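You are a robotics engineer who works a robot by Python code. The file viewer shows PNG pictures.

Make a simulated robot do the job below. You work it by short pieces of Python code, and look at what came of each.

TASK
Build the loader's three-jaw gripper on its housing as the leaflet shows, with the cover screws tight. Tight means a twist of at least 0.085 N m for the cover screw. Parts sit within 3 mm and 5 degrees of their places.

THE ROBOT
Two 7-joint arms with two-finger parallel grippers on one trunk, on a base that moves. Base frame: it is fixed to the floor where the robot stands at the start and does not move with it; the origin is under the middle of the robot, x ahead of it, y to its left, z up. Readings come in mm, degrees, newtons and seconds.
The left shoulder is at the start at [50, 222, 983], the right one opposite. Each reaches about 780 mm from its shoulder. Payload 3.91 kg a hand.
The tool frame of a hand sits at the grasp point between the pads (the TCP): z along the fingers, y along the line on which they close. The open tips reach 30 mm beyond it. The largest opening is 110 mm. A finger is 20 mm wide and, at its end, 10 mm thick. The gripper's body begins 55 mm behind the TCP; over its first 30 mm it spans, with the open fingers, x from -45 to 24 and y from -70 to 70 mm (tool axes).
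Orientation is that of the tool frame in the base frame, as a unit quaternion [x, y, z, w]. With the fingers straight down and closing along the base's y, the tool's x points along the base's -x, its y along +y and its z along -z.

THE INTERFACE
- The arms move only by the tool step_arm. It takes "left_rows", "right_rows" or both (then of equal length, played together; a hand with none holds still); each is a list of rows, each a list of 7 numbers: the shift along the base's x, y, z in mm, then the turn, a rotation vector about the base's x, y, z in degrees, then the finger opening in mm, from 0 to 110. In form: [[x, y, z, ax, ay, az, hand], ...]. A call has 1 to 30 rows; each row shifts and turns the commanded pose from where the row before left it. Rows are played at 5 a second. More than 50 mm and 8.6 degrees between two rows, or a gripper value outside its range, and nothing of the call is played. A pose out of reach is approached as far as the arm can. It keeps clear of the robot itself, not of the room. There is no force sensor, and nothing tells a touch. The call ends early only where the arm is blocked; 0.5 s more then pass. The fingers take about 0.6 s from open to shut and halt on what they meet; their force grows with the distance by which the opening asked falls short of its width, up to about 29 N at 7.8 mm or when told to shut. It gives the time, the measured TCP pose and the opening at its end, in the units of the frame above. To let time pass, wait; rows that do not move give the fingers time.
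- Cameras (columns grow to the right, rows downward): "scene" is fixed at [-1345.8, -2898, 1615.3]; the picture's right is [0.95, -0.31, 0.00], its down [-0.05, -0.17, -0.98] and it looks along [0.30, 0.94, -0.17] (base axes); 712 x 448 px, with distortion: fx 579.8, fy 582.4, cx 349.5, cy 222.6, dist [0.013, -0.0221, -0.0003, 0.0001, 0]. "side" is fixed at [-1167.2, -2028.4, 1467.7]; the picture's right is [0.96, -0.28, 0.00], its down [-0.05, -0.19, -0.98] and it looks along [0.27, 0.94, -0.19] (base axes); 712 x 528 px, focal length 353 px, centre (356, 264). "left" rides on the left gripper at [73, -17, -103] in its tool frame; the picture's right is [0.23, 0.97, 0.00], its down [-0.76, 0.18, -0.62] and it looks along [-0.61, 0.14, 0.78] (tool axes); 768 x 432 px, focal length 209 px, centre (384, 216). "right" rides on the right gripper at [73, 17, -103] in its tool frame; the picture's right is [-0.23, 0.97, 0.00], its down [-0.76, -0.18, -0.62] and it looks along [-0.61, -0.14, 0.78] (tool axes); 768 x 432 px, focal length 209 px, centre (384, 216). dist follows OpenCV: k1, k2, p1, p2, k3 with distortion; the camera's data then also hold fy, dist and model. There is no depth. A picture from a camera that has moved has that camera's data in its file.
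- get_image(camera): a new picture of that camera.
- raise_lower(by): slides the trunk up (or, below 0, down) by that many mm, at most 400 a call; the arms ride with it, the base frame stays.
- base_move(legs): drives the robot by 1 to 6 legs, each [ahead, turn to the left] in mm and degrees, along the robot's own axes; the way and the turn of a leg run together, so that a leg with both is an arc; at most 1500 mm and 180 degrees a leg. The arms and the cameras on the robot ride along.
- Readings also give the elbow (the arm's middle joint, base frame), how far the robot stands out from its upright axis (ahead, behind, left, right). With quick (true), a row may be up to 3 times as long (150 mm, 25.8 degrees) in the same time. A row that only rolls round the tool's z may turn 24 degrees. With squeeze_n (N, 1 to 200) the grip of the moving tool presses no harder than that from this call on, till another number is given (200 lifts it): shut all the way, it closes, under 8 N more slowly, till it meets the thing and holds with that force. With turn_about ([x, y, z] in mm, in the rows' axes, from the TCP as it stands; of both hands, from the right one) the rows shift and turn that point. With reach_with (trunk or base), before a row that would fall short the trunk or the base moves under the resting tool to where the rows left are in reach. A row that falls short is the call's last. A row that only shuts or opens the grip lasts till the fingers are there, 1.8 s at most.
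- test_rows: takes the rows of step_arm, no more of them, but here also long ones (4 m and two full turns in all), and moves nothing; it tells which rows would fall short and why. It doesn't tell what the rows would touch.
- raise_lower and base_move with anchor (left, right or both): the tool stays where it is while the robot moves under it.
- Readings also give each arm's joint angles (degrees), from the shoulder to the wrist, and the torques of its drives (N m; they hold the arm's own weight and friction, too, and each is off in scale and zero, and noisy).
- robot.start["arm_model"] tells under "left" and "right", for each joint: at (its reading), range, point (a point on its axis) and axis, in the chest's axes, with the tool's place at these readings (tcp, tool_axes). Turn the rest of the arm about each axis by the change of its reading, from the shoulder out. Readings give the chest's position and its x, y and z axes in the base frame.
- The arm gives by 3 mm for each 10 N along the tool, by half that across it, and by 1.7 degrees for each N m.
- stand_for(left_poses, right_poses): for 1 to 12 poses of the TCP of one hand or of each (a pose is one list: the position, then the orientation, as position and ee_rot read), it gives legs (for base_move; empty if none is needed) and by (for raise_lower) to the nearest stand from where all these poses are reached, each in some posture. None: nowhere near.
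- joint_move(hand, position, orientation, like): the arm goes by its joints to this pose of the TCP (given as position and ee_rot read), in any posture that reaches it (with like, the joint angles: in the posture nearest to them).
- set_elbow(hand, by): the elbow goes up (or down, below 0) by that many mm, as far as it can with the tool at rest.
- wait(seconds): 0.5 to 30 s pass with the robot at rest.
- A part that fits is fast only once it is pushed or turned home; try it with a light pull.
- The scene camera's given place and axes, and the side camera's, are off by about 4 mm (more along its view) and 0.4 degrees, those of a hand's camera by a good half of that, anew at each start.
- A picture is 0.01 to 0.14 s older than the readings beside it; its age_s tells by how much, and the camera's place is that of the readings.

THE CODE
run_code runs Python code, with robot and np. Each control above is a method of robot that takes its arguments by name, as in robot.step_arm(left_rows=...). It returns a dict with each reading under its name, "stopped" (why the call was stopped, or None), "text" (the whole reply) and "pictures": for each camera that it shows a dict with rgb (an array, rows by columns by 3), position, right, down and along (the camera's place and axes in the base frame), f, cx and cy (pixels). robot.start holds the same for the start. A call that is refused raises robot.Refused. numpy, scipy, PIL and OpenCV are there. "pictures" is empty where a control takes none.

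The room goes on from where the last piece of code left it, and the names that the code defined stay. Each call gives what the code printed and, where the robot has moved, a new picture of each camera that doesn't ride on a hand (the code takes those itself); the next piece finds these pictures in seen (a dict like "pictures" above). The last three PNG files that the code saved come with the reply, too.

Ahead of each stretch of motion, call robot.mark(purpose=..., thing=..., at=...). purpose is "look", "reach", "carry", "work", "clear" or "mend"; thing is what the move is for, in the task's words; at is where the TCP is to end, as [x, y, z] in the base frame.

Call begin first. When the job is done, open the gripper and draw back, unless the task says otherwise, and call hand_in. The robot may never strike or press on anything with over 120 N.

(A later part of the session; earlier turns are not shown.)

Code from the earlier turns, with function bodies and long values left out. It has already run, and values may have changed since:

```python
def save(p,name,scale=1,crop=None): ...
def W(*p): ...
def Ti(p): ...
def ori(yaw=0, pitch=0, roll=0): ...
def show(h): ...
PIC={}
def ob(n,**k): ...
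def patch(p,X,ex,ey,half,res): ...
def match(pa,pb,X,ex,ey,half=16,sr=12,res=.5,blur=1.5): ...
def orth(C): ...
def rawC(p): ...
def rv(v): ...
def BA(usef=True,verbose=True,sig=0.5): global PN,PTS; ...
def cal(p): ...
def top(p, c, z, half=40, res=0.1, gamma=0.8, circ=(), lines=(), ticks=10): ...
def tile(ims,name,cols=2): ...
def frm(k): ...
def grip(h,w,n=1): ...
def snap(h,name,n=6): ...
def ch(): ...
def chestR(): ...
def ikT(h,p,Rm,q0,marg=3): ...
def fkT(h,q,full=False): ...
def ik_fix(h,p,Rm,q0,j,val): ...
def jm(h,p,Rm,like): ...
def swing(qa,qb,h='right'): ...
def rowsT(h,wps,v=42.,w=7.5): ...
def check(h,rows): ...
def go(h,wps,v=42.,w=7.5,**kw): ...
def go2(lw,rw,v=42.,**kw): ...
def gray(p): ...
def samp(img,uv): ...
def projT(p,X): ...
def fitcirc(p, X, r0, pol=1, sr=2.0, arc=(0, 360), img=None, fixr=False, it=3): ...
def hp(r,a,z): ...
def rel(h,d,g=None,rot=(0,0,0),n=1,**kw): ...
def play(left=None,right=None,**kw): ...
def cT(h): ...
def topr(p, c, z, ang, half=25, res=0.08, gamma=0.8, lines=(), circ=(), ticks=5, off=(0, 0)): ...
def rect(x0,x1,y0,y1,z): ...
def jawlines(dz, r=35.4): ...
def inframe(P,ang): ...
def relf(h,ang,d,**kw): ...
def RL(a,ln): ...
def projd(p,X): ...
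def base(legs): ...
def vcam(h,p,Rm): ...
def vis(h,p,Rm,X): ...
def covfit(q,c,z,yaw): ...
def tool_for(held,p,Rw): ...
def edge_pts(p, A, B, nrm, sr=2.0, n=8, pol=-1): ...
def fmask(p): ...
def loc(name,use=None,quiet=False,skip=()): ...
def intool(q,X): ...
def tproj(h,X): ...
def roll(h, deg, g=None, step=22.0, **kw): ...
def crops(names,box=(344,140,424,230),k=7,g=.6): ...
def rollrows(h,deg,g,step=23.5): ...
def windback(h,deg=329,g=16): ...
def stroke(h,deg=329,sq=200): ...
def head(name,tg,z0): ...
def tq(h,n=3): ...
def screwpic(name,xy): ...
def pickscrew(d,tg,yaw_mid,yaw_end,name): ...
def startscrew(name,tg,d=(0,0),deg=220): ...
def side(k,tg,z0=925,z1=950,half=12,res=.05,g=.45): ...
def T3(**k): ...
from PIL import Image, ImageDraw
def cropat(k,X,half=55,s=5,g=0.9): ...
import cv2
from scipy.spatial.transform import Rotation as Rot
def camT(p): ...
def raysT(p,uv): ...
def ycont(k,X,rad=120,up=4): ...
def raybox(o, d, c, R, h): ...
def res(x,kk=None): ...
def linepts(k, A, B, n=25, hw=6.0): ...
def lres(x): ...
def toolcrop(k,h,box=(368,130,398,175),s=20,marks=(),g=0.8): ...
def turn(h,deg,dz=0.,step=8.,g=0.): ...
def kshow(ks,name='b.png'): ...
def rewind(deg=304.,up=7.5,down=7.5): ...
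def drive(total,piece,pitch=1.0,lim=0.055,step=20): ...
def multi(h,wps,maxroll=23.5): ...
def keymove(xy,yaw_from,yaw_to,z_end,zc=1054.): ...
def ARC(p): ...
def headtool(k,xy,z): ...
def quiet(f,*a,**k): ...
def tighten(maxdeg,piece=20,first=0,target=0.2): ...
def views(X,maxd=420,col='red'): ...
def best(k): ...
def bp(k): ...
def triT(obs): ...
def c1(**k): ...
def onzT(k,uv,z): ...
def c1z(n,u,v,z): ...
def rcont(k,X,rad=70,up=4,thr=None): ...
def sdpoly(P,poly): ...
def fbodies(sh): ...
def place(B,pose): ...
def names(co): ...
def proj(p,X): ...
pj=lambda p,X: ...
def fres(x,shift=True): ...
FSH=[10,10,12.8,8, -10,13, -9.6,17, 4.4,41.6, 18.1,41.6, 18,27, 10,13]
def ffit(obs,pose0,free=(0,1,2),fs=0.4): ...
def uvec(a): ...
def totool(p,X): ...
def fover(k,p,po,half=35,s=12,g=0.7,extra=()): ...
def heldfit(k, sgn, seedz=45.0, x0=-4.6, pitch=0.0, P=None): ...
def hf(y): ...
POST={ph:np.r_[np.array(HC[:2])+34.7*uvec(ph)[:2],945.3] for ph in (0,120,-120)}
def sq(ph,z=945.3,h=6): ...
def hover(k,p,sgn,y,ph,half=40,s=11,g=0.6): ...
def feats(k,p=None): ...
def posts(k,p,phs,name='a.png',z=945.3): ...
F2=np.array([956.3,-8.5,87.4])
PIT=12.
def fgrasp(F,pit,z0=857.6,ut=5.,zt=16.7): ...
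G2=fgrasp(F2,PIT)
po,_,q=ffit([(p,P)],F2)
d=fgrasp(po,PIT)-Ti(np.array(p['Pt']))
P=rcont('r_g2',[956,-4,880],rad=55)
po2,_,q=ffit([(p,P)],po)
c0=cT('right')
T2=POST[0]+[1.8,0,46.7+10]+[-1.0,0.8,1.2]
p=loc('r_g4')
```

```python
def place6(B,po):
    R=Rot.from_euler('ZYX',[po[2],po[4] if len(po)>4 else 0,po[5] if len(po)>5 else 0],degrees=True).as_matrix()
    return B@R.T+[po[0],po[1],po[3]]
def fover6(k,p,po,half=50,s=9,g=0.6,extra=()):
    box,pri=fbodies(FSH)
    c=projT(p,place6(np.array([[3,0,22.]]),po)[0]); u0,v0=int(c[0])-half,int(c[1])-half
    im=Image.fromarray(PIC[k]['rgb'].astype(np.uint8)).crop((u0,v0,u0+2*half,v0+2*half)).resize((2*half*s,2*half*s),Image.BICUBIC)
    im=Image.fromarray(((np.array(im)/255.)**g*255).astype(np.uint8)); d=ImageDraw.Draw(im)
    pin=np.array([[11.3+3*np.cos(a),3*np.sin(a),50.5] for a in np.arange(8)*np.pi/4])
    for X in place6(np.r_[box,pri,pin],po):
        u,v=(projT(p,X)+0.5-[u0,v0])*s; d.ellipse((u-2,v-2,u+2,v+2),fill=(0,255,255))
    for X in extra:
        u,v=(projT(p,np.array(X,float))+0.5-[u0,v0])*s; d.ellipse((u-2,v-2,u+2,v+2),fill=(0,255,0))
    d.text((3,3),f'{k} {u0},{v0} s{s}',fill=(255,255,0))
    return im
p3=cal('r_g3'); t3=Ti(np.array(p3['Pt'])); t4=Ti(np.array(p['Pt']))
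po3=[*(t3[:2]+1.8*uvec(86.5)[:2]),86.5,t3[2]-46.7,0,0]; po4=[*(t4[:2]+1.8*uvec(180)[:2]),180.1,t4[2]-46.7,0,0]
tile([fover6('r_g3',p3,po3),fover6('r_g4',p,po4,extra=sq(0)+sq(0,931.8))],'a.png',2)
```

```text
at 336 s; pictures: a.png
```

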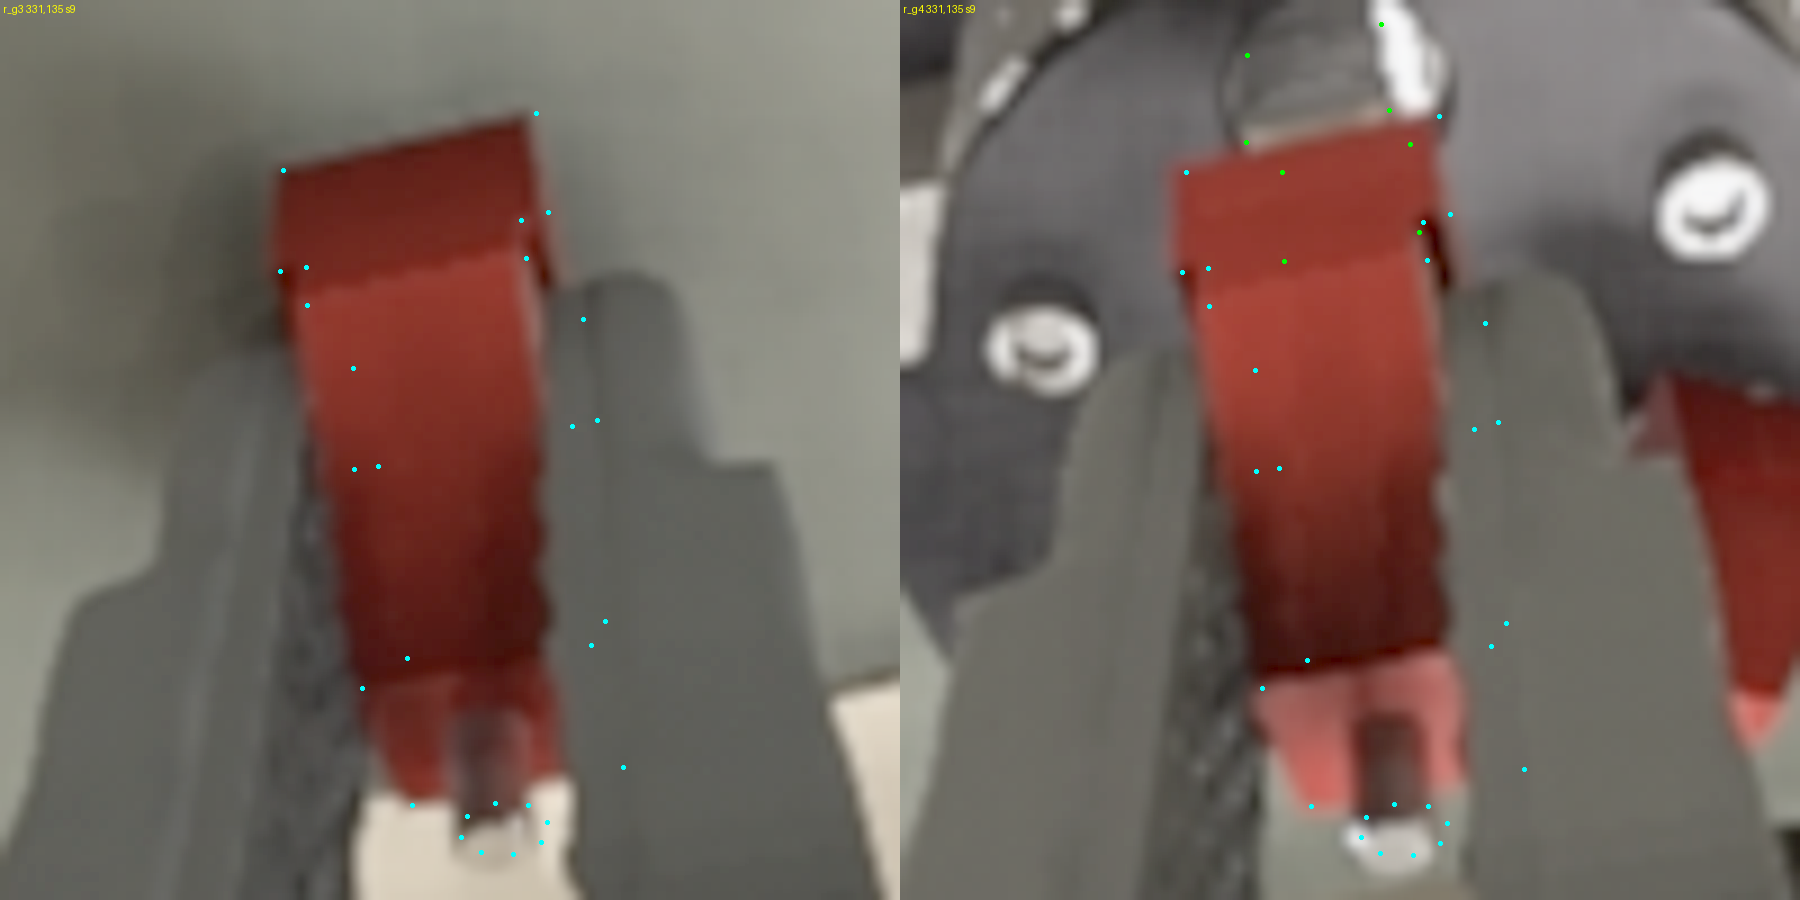

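```python
c0=cT('right')+[-0.5,-0.2,0]
go('right',[(c0+[0,0,-6],None,0.),(c0+[0,0,-13.5],None,0.)],v=4)
snap('right','r_g5'); p=loc('r_g5'); t4=Ti(np.array(p['Pt']))
po4=[t4[0]-1.8,t4[1]+0.6,180.1,t4[2]-46.7,0,0]; print(po4)
tile([fover6('r_g5',p,po4,extra=sq(0)+sq(0,931.8))],'a.png',1)
```

```text
right T [720.9 -41.  990. ] yaw,pitch,roll [-180.    11.9   -0.1] w 15.3 q [107.  28. -98. 111. -64.  86.  81.] t 337.1
   meas-cmd [ 1.2 -1.9  0.3] rot [ 0.1 -0.1 -0.5]
r_g5 cam-tcp [719.48 -37.97 989.57] ypr [179.99  11.91  -0.14] minus cmd [-0.2  1.1 -0.1]
loc r_g5 [] ['sLo', 'sRo'] shift [ 0.28 -2.38  0.12] rms 0.38 TCP [719.76 -40.38 989.68] minus cmd [ 0.06 -1.28 -0.02]
[np.float64(717.9605117894607), np.float64(-39.779340147105025), 180.1, np.float64(942.9820796025746), 0, 0]
at 337 s; pictures: scene, side, a.png
```

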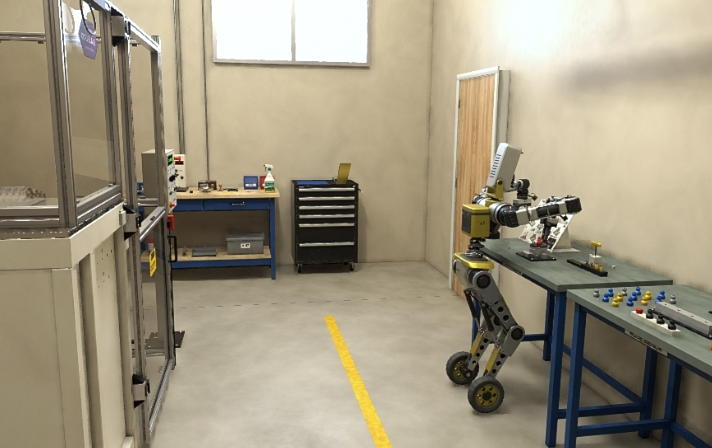

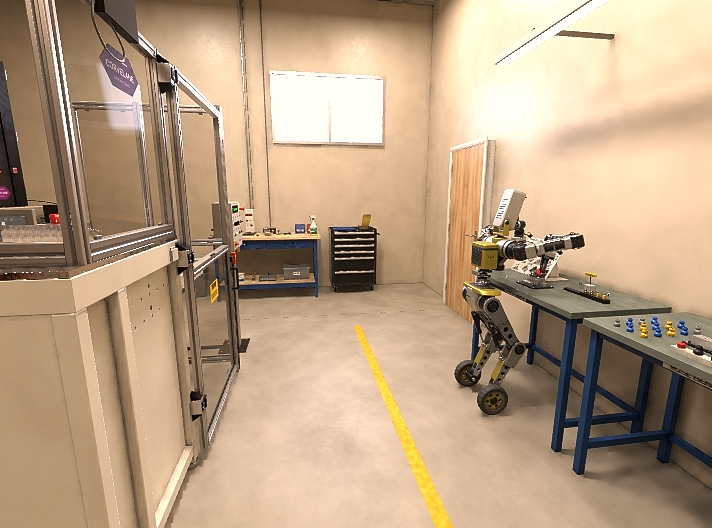

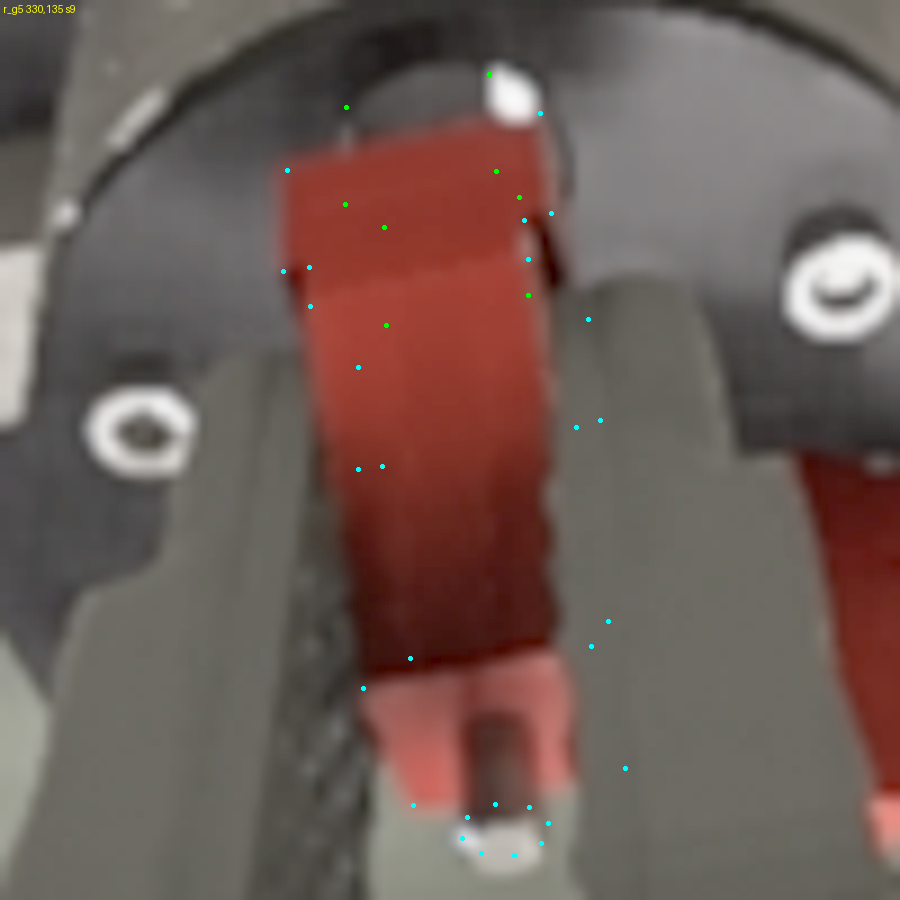

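```python
robot.mark(purpose="work",thing="red finger",at=list(W(720,-39.5,978)))
r=go('right',[(cT('right')+[0,0,-10.],None,0.)],v=3.4)
snap('right','r_g6'); p=loc('r_g6'); lag=p['Pt'][2]-cT('right')[2]; print('lag',lag)
if lag<1.5:
    go('right',[(cT('right')+[0,0,-7.5],None,0.)],v=3.8)
    snap('right','r_g7'); p7=loc('r_g7')
    go('right',[(cT('right')+[0,0,6.5+2.8],None,0.)],v=4)
    snap('right','r_g8'); p8=loc('r_g8')
    ims=[]
    for k,q in (('r_g7',p7),('r_g8',p8)):
        t4=Ti(np.array(q['Pt'])); ims.append(fover6(k,q,[t4[0]-1.8,t4[1]+0.6,180.1,t4[2]-46.7,0,0],extra=sq(0,931.8),s=8))
    tile(ims,'a.png',2)
```

```text
right T [721.1 -40.6 989.7] yaw,pitch,roll [-180.    12.    -0.1] w 15.3 q [107.  28. -98. 111. -64.  86.  81.] t 338.1
   meas-cmd [ 1.4 -1.5 10. ] rot [ 0.1 -0.  -0.5]
r_g6 cam-tcp [719.67 -37.63 989.14] ypr [-179.99   11.95   -0.17] minus cmd [-0.   1.5  9.4]
loc r_g6 ['sR', 'sL', 'pBL', 'pBR'] ['sLb', 'sLf', 'sLo', 'sRb', 'sRf', 'sRo'] shift [ 2.85 -2.46 -0.01] rms 0.88 TCP [722.55 -40.1  989.1 ] minus cmd [ 2.85 -1.    9.4 ]
lag 9.404873817356474
at 338 s; pictures: scene, side
```

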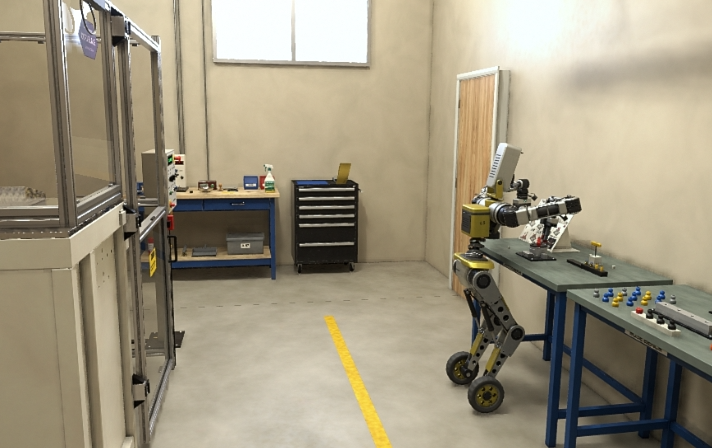

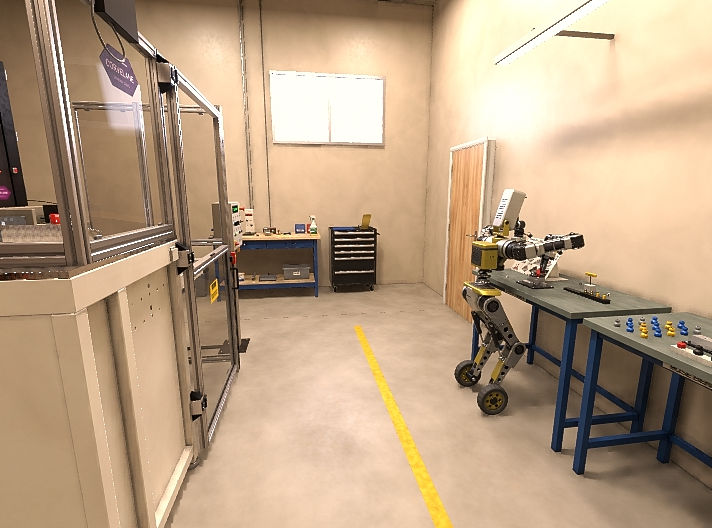

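```python
robot.mark(purpose="mend",thing="red finger",at=list(W(718,-39.2,993)))
go('right',[(cT('right')+[0,0,10.],None,0.),(cT('right')+[-1.5,0,13.5],None,0.)],v=10)
snap('right','r_g9'); p=loc('r_g9'); feats('r_g9',p)
ims=[]
for k in ('r_g4','r_g6','r_g9'):
    q=loc(k,quiet=True); t4=Ti(np.array(q['Pt'])); ims.append(fover6(k,q,[t4[0]-0.1,t4[1]+0.6,180.1,t4[2]-44,0,0],extra=sq(0)+sq(0,931.8),s=7))
tile(ims,'a.png',3)
```

```text
right T [719.4 -39.8 990.4] yaw,pitch,roll [-180.   12.   -0.] w 15.3 q [107.  28. -98. 112. -64.  86.  81.] t 338.9
   meas-cmd [ 1.2 -0.7 -2.8] rot [ 0.  -0.  -0.5]
r_g9 cam-tcp [719.26 -39.69 990.2 ] ypr [179.98  11.93  -0.09] minus cmd [ 1.1 -0.6 -3. ]
loc r_g9 ['sR', 'pBL', 'pBR'] ['sLb', 'sLf', 'sLo', 'sRb', 'sRf', 'sRo'] shift [ 1.25 -0.07  0.02] rms 0.74 TCP [720.53 -39.8  990.18] minus cmd [ 2.33 -0.7  -3.02]
   ('rod', array([1.28, 0.29]), np.float64(5.47), 0.19, 1)
   ('s1', array([-0.24, -0.24]), np.float64(5.01), 0.96, 121)
   ('s2', array([-0.32,  0.3 ]), np.float64(4.94), 0.83, 82)
at 339 s; pictures: scene, side
```

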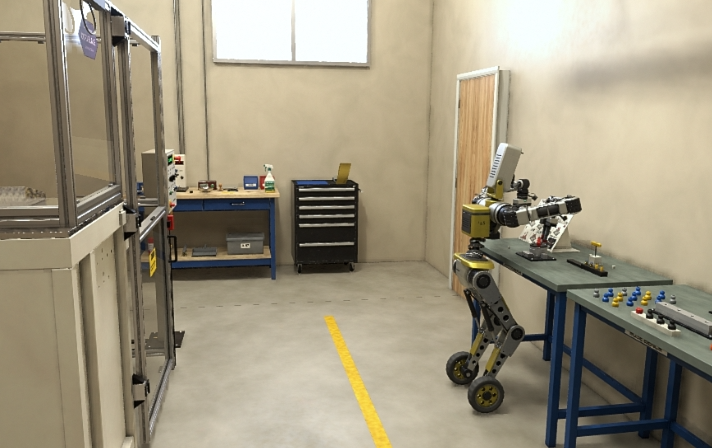

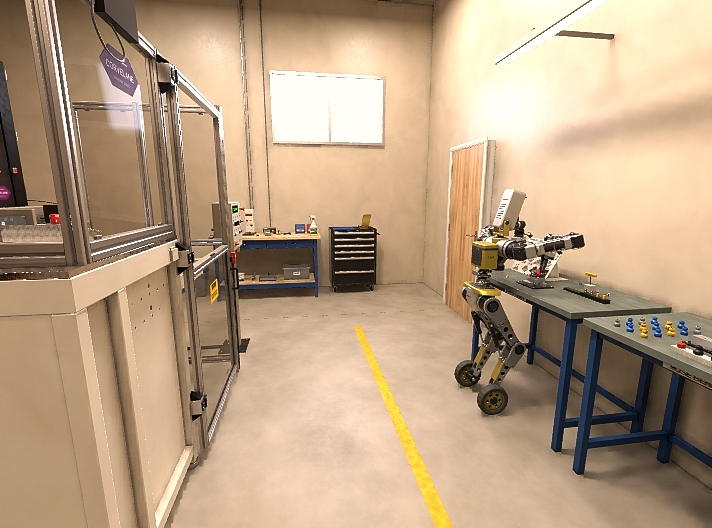

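```python
tile(ims,'c.png',3); print(len(ims))
```

```text
3
at 339 s; pictures: none, as the robot has not moved
```

View /tmp/c.png

```text
The path /tmp/c.png does not exist. Please provide a valid path.
```

```python
import os
print(os.getcwd(),[(f,os.path.getsize(f),Image.open(f).size) for f in os.listdir('.') if f.endswith('.png')])
im=Image.open('c.png'); im.resize((1800,600)).save('b.png')
```

```text
/workdir/runs/start0 [('r.png', 407016, (1200, 900)), ('sd.png', 842034, (1400, 840)), ('a.png', 594662, (2100, 700)), ('c.png', 594662, (2100, 700)), ('s.png', 586179, (1320, 960)), ('l.png', 858470, (1536, 864)), ('side_z.png', 796098, (840, 1320)), ('scene_z.png', 644476, (800, 1300)), ('b.png', 270642, (1280, 640))]
at 339 s; pictures: b.png
```

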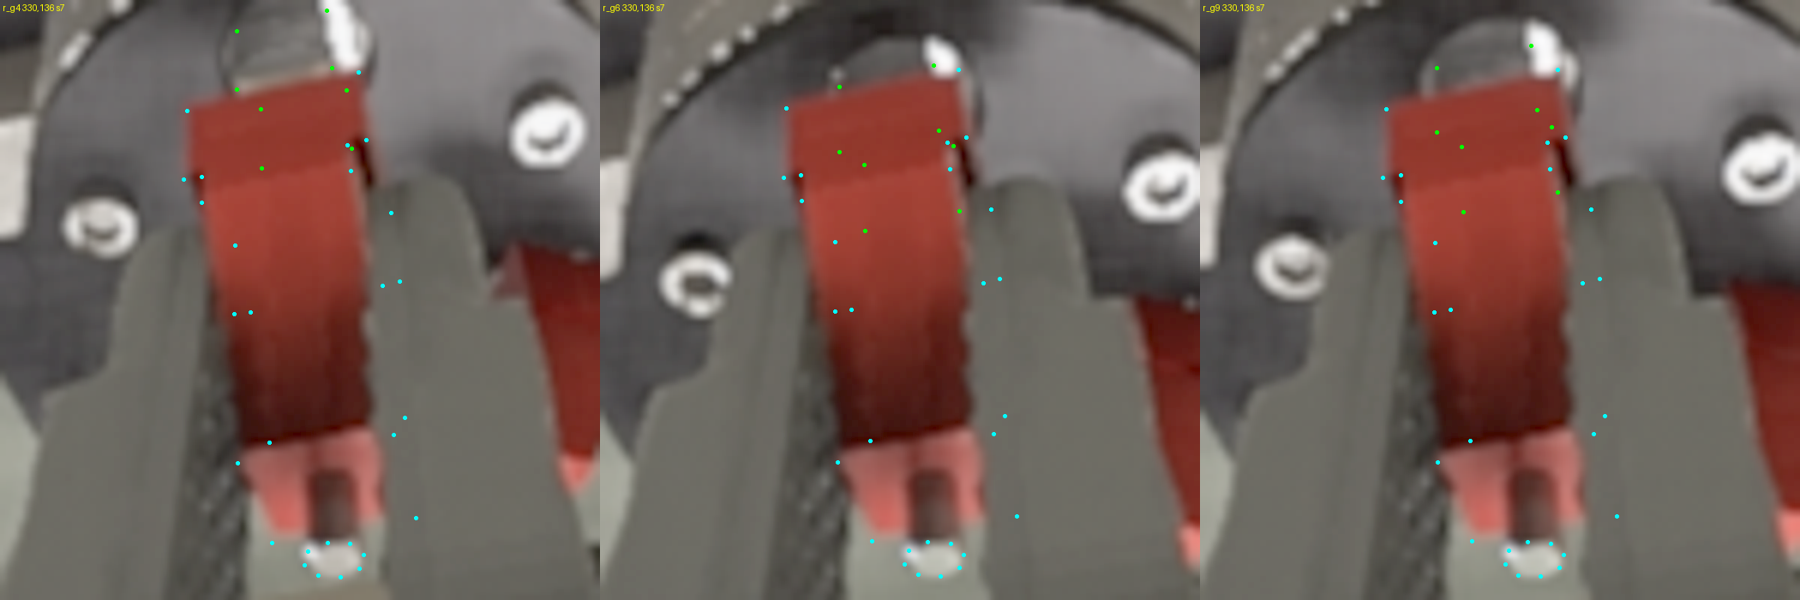

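```python
robot.mark(purpose="carry",thing="red finger",at=list(W(717.4,-39.5,978)))
c0=cT('right')+[-0.9,-0.4,0]
go('right',[(c0,None,0.),(c0+[0,0,-6.5],None,0.)],v=3.3)
snap('right','r_g10'); p=loc('r_g10'); feats('r_g10',p)
```

```text
right T [719.  -40.1 983.8] yaw,pitch,roll [-180.   12.   -0.] w 15.3 q [106.  28. -98. 112. -65.  86.  81.] t 340.0
   meas-cmd [ 1.7 -0.6 -2.9] rot [ 0.  -0.  -0.5]
r_g10 cam-tcp [719.4  -39.81 984.89] ypr [179.93  11.93  -0.08] minus cmd [ 2.1 -0.3 -1.8]
loc r_g10 ['sR', 'sL', 'pBL', 'pBR'] ['sLb', 'sLf', 'sLo', 'sRb', 'sRf', 'sRo'] shift [ 0.87 -0.75 -0.5 ] rms 0.96 TCP [720.31 -40.61 984.34] minus cmd [ 3.01 -1.11 -2.36]
   ('rod', array([-1.01,  0.41]), np.float64(5.37), 0.42, 1)
   ('s1', array([-0.27, -0.37]), np.float64(5.02), 1.0, 118)
   ('s2', array([-0.36,  0.12]), np.float64(4.94), 0.98, 96)
   ('s3', array([-0.09,  1.11]), np.float64(4.78), 0.35, 1)
at 340 s; pictures: scene, side
```

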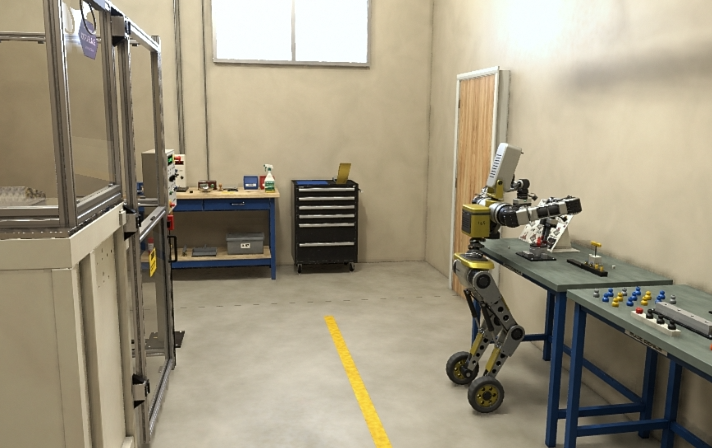

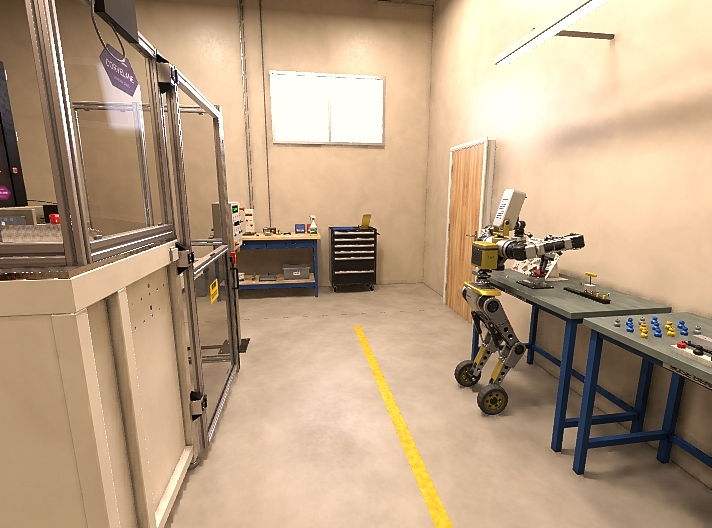

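```python
robot.mark(purpose="work",thing="red finger",at=list(W(718,-39.5,976)))
c0=cT('right')
go('right',[(np.array([c0[0]+0.4,c0[1],971.5]),None,0.)],v=3.2)
snap('right','r_g7'); p7=loc('r_g7')
go('right',[(cT('right')+[0,0,11.],None,0.)],v=4)
snap('right','r_g8'); p8=loc('r_g8')
ims=[]
for k,q in (('r_g7',p7),('r_g8',p8)):
    t4=Ti(np.array(q['Pt'])); ims.append(fover6(k,q,[t4[0]-0.6,t4[1]+0.6,180.1,t4[2]-44.5,0,0],extra=sq(0,931.8),s=8))
tile(ims,'a.png',2)
```

```text
right T [717.8 -39.8 977.6] yaw,pitch,roll [-180.    11.6   -0. ] w 15.3 q [105.  28. -99. 112. -66.  85.  82.] t 341.4
   meas-cmd [ 0.1 -0.3  6.1] rot [ 0.  -0.4 -0.5]
r_g7 cam-tcp [718.11 -39.28 977.11] ypr [179.94  11.65  -0.  ] minus cmd [0.4 0.2 5.6]
loc r_g7 ['sR', 'sL', 'pBL', 'pBR'] ['sLb', 'sLf', 'sLo', 'sRb', 'sRf', 'sRo'] shift [ 1.71 -0.74 -0.15] rms 0.94 TCP [719.83 -40.13 976.93] minus cmd [ 2.13 -0.63  5.43]
right T [717.9 -39.9 978. ] yaw,pitch,roll [-179.9   11.8   -0. ] w 15.3 q [106.  28. -99. 112. -66.  85.  82.] t 342.4
   meas-cmd [ 0.2 -0.4 -4.5] rot [ 0.  -0.2 -0.4]
r_g8 cam-tcp [717.58 -38.78 978.58] ypr [-179.98   11.93   -0.03] minus cmd [-0.1  0.7 -3.9]
loc r_g8 ['sR', 'pFR', 'pBL', 'pBR'] ['sLb', 'sLf', 'sLo', 'sRb', 'sRf', 'sRo'] shift [ 2.4  -1.41 -0.94] rms 0.79 TCP [720.03 -40.22 977.58] minus cmd [ 2.33 -0.72 -4.92]
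at 342 s; pictures: scene, side, a.png
```

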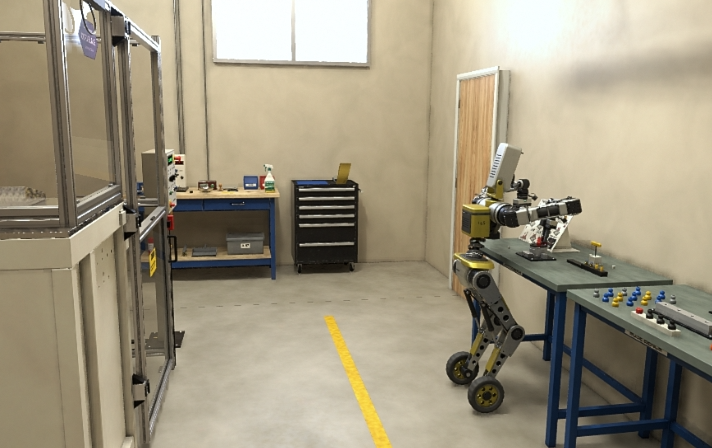

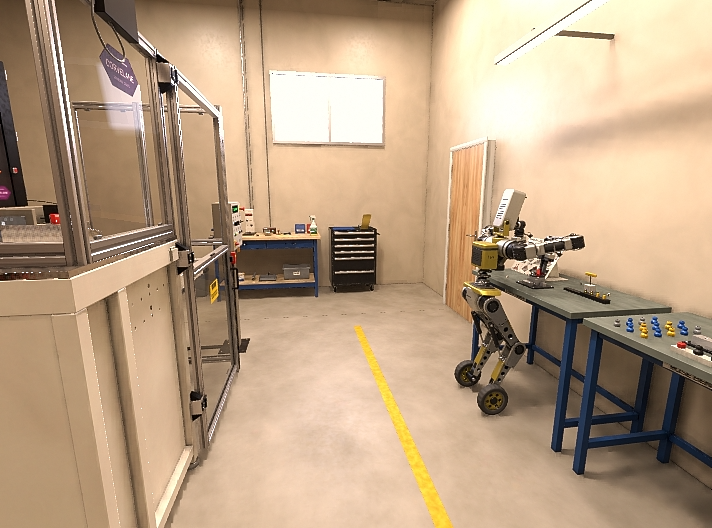

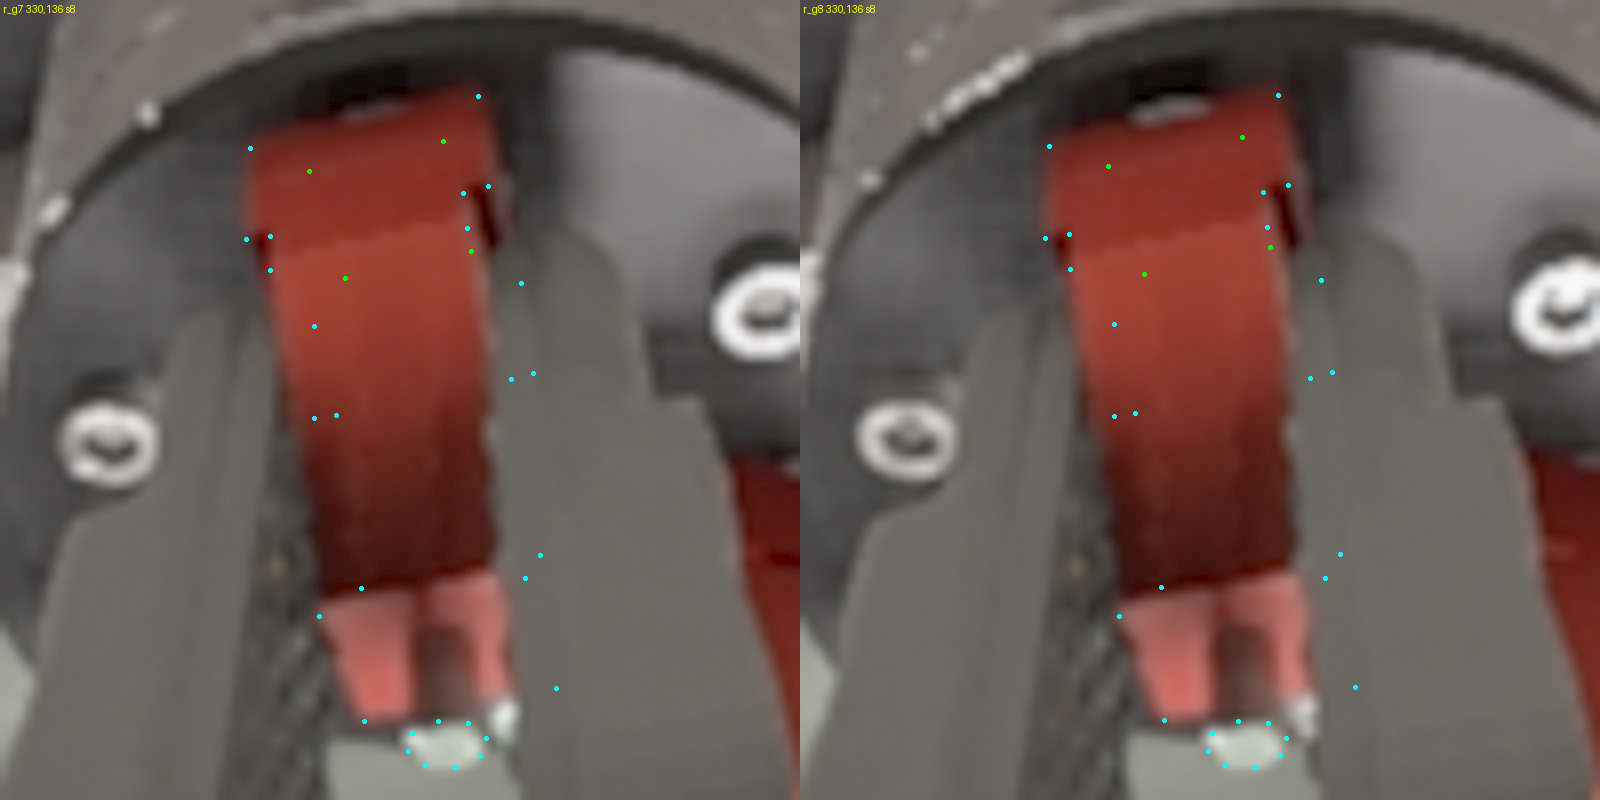

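```python
go('right',[(cT('right')+[0,0,1.6],None,0.)],v=4)
snap('right','r_g11'); p8=loc('r_g11')
def imshift(a,b,box):
    A=cv2.cvtColor(PIC[a]['rgb'],cv2.COLOR_RGB2GRAY).astype(np.float32)[box[1]:box[3],box[0]:box[2]]
    B=cv2.cvtColor(PIC[b]['rgb'],cv2.COLOR_RGB2GRAY).astype(np.float32)[box[1]:box[3],box[0]:box[2]]
    w=np.eye(2,3,dtype=np.float32); cv2.findTransformECC(A,B,w,cv2.MOTION_TRANSLATION,(3,100,1e-6),None,3); return np.round(w[:,2],2)
for a,b in (('r_g7','r_g8'),('r_g8','r_g11'),('r_g10','r_g7')): print(a,b,imshift(a,b,(410,100,490,175)),imshift(a,b,(368,205,390,232)))
```

```text
right T [719.6 -40.3 983.2] yaw,pitch,roll [-180.    11.9   -0.1] w 15.3 q [106.  28. -98. 112. -65.  86.  82.] t 343.1
   meas-cmd [ 1.9 -0.8 -0.9] rot [ 0.1 -0.1 -0.5]
r_g11 cam-tcp [719.84 -38.49 981.93] ypr [179.99  11.9   -0.06] minus cmd [ 2.1  1.  -2.2]
loc r_g11 ['sR', 'sL', 'pFR', 'pBL', 'pBR'] ['sLb', 'sLf', 'sLo', 'sRb', 'sRf', 'sRo'] shift [ 0.39 -1.79  0.28] rms 0.9 TCP [720.25 -40.29 982.18] minus cmd [ 2.55 -0.79 -1.92]
r_g7 r_g8 [-0.27 -0.68] [-0.02 -0.12]
r_g8 r_g11 [-1.2 -2.7] [-0.09  0.01]
r_g10 r_g7 [2.19 4.65] [0.28 0.02]
at 343 s; pictures: scene, side
```

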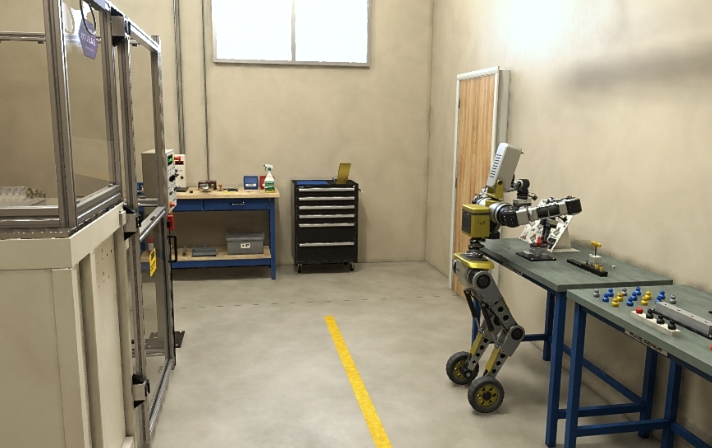

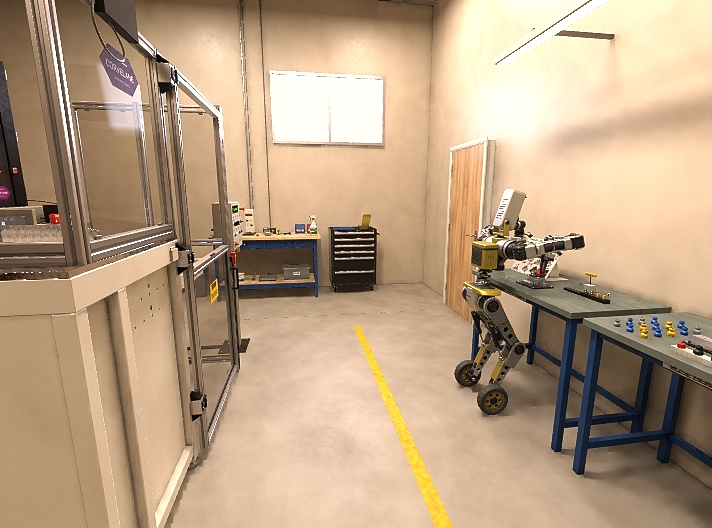

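```python
robot.mark(purpose="mend",thing="red finger",at=list(W(718,-39.5,976)))
c0=cT('right')
go('right',[(np.array([c0[0],c0[1],995.]),None,0.)],v=6)
snap('right','r_g12'); p=loc('r_g12')
d=np.array([720.1,-40.3])-Ti(np.array(p['Pt']))[:2]; print(d); d=np.clip(d,-0.8,0.8)*(np.abs(d)>0.35)
go('right',[(np.array([c0[0]+d[0],c0[1]+d[1],992.]),None,0.),(np.array([c0[0]+d[0],c0[1]+d[1],986.5]),None,0.)],v=3)
snap('right','r_g13'); p=loc('r_g13')
```

```text
right T [718.1 -40.6 993.5] yaw,pitch,roll [-179.9   12.    -0. ] w 15.3 q [107.  28. -97. 112. -64.  87.  82.] t 344.0
   meas-cmd [ 0.4 -1.1 -1.5] rot [ 0.  -0.  -0.4]
r_g12 cam-tcp [718.43 -38.4  993.54] ypr [-179.96   11.92    0.03] minus cmd [ 0.7  1.1 -1.5]
loc r_g12 ['sR', 'sL', 'pFR', 'pBL', 'pBR'] ['sLb', 'sLf', 'sLo', 'sRb', 'sRf', 'sRo'] shift [ 0.54 -1.76 -0.56] rms 0.72 TCP [719.42 -40.12 992.5 ] minus cmd [ 1.72 -0.62 -2.5 ]
[ 0.68 -0.18]
right T [720.1 -39.3 985.7] yaw,pitch,roll [-179.9   12.1    0.1] w 15.3 q [106.  28. -98. 112. -65.  86.  81.] t 345.1
   meas-cmd [ 1.7  0.2 -0.8] rot [-0.1  0.1 -0.4]
r_g13 cam-tcp [718.69 -39.33 984.67] ypr [-179.95   12.11   -0.04] minus cmd [ 0.3  0.2 -1.8]
loc r_g13 ['sR', 'sL', 'pBL', 'pBR'] ['sLb', 'sLf', 'sLo', 'sRb', 'sRf', 'sRo'] shift [ 0.54 -1.08  0.04] rms 0.92 TCP [719.97 -40.3  983.92] minus cmd [ 1.58 -0.8  -2.58]
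at 345 s; pictures: scene, side
```

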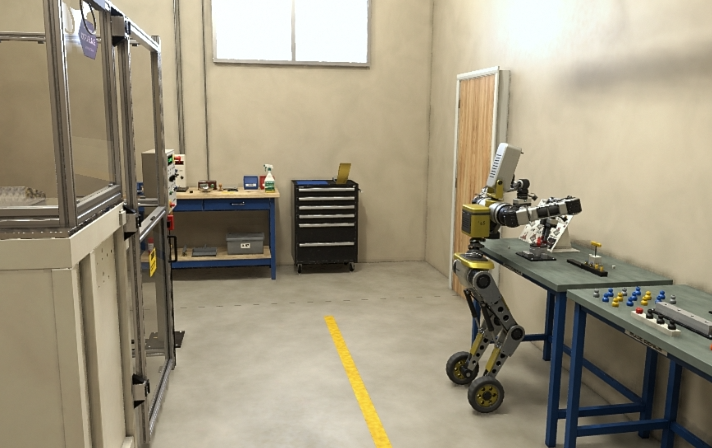

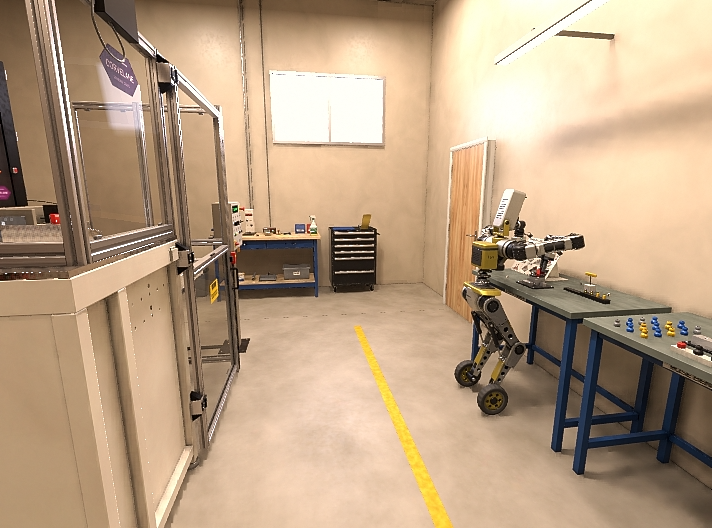

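```python
c0=cT('right')
go('right',[(np.array([c0[0],c0[1],968.8]),None,0.)],v=3.6)
snap('right','r_g14'); p7=loc('r_g14')
go('right',[(np.array([c0[0],c0[1],981.8]),None,0.)],v=4.4)
snap('right','r_g15'); p8=loc('r_g15')
for a,b in (('r_g7','r_g14'),('r_g14','r_g15'),('r_g8','r_g15')): print(a,b,imshift(a,b,(410,100,490,175)),imshift(a,b,(368,205,390,232)))
```

```text
right T [718.6 -39.4 977.4] yaw,pitch,roll [-179.9   11.8   -0. ] w 15.3 q [105.  28. -98. 112. -66.  85.  81.] t 346.6
   meas-cmd [0.2 0.1 8.6] rot [ 0.  -0.2 -0.4]
r_g14 cam-tcp [718.09 -39.29 977.07] ypr [179.99  11.8   -0.09] minus cmd [-0.3  0.2  8.3]
loc r_g14 ['sR', 'sL', 'pFR', 'pBL', 'pBR'] ['sLb', 'sLf', 'sLo', 'sRb', 'sRf', 'sRo'] shift [ 1.96 -1.04 -0.06] rms 0.95 TCP [720.09 -40.37 976.96] minus cmd [ 1.7  -0.87  8.16]
right T [719.  -39.6 977.8] yaw,pitch,roll [-179.9   12.2   -0. ] w 15.3 q [105.  28. -98. 112. -66.  86.  81.] t 347.6
   meas-cmd [ 0.6 -0.1 -4. ] rot [ 0.   0.2 -0.4]
r_g15 cam-tcp [719.02 -38.18 978.44] ypr [-179.94   12.27   -0.09] minus cmd [ 0.6  1.3 -3.4]
loc r_g15 ['sR', 'pFR', 'pBL', 'pBR'] ['sLb', 'sLf', 'sLo', 'sRb', 'sRf', 'sRo'] shift [ 1.59 -2.25 -0.95] rms 0.68 TCP [720.69 -40.39 977.41] minus cmd [ 2.3  -0.89 -4.39]
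r_g7 r_g14 [-0.06 -0.05] [ 0.01 -0.01]
r_g14 r_g15 [-0.37 -0.42] [-0.04 -0.04]
r_g8 r_g15 [-0.11  0.23] [-0.    0.05]
at 348 s; pictures: scene, side
```

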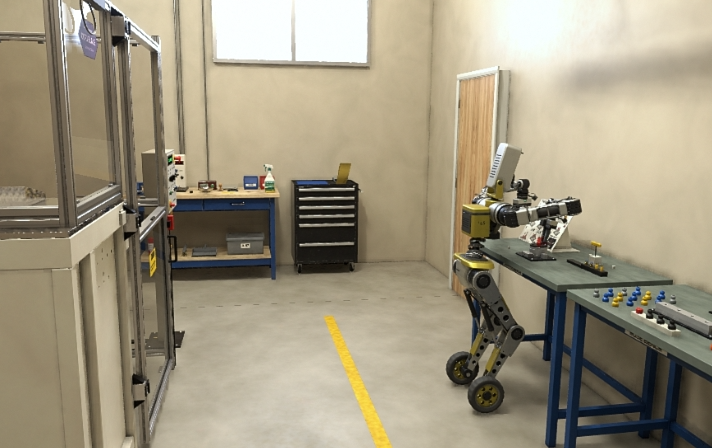

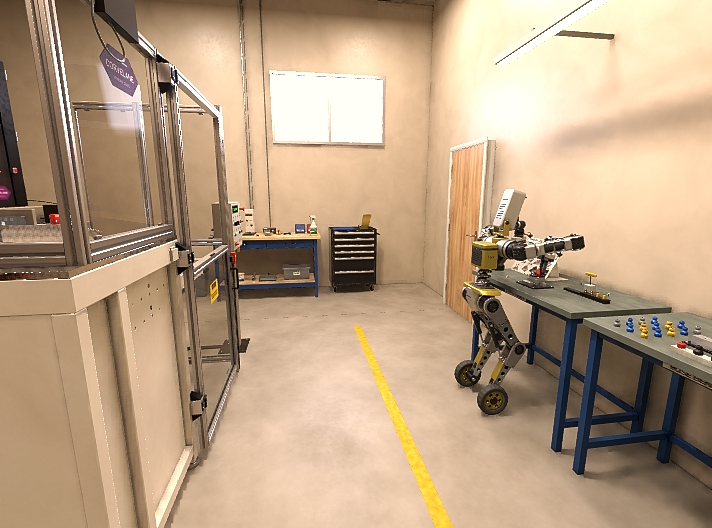

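```python
sc=seen['scene']; sd=seen['side']
def zoom(p,box,s,name,g=0.85):
    im=Image.fromarray(p['rgb'].astype(np.uint8)).crop(box).resize(((box[2]-box[0])*s,(box[3]-box[1])*s),Image.BICUBIC)
    im=Image.fromarray(((np.array(im)/255.)**g*255).astype(np.uint8)); im.save(name); return im
zoom(sc,(410,130,650,448),5,'a.png'); zoom(sd,(410,170,620,480),5,'b.png')
print({k:(v if k!='rgb' else 0) for k,v in sc.items()})
```

```text
{'position': array([-1345.8, -2898. ,  1615.3]), 'right': array([ 0.95, -0.31,  0.  ]), 'down': array([-0.05, -0.17, -0.98]), 'along': array([ 0.3 ,  0.94, -0.17]), 'f': 579.8, 'cx': 349.5, 'cy': 222.6, 'fy': 582.4, 'dist': array([ 0.01, -0.02, -0.  ,  0.  ,  0.  ]), 'model': 'radial', 'age_s': 0.049, 'rgb': 0}
at 348 s; pictures: a.png, b.png
```

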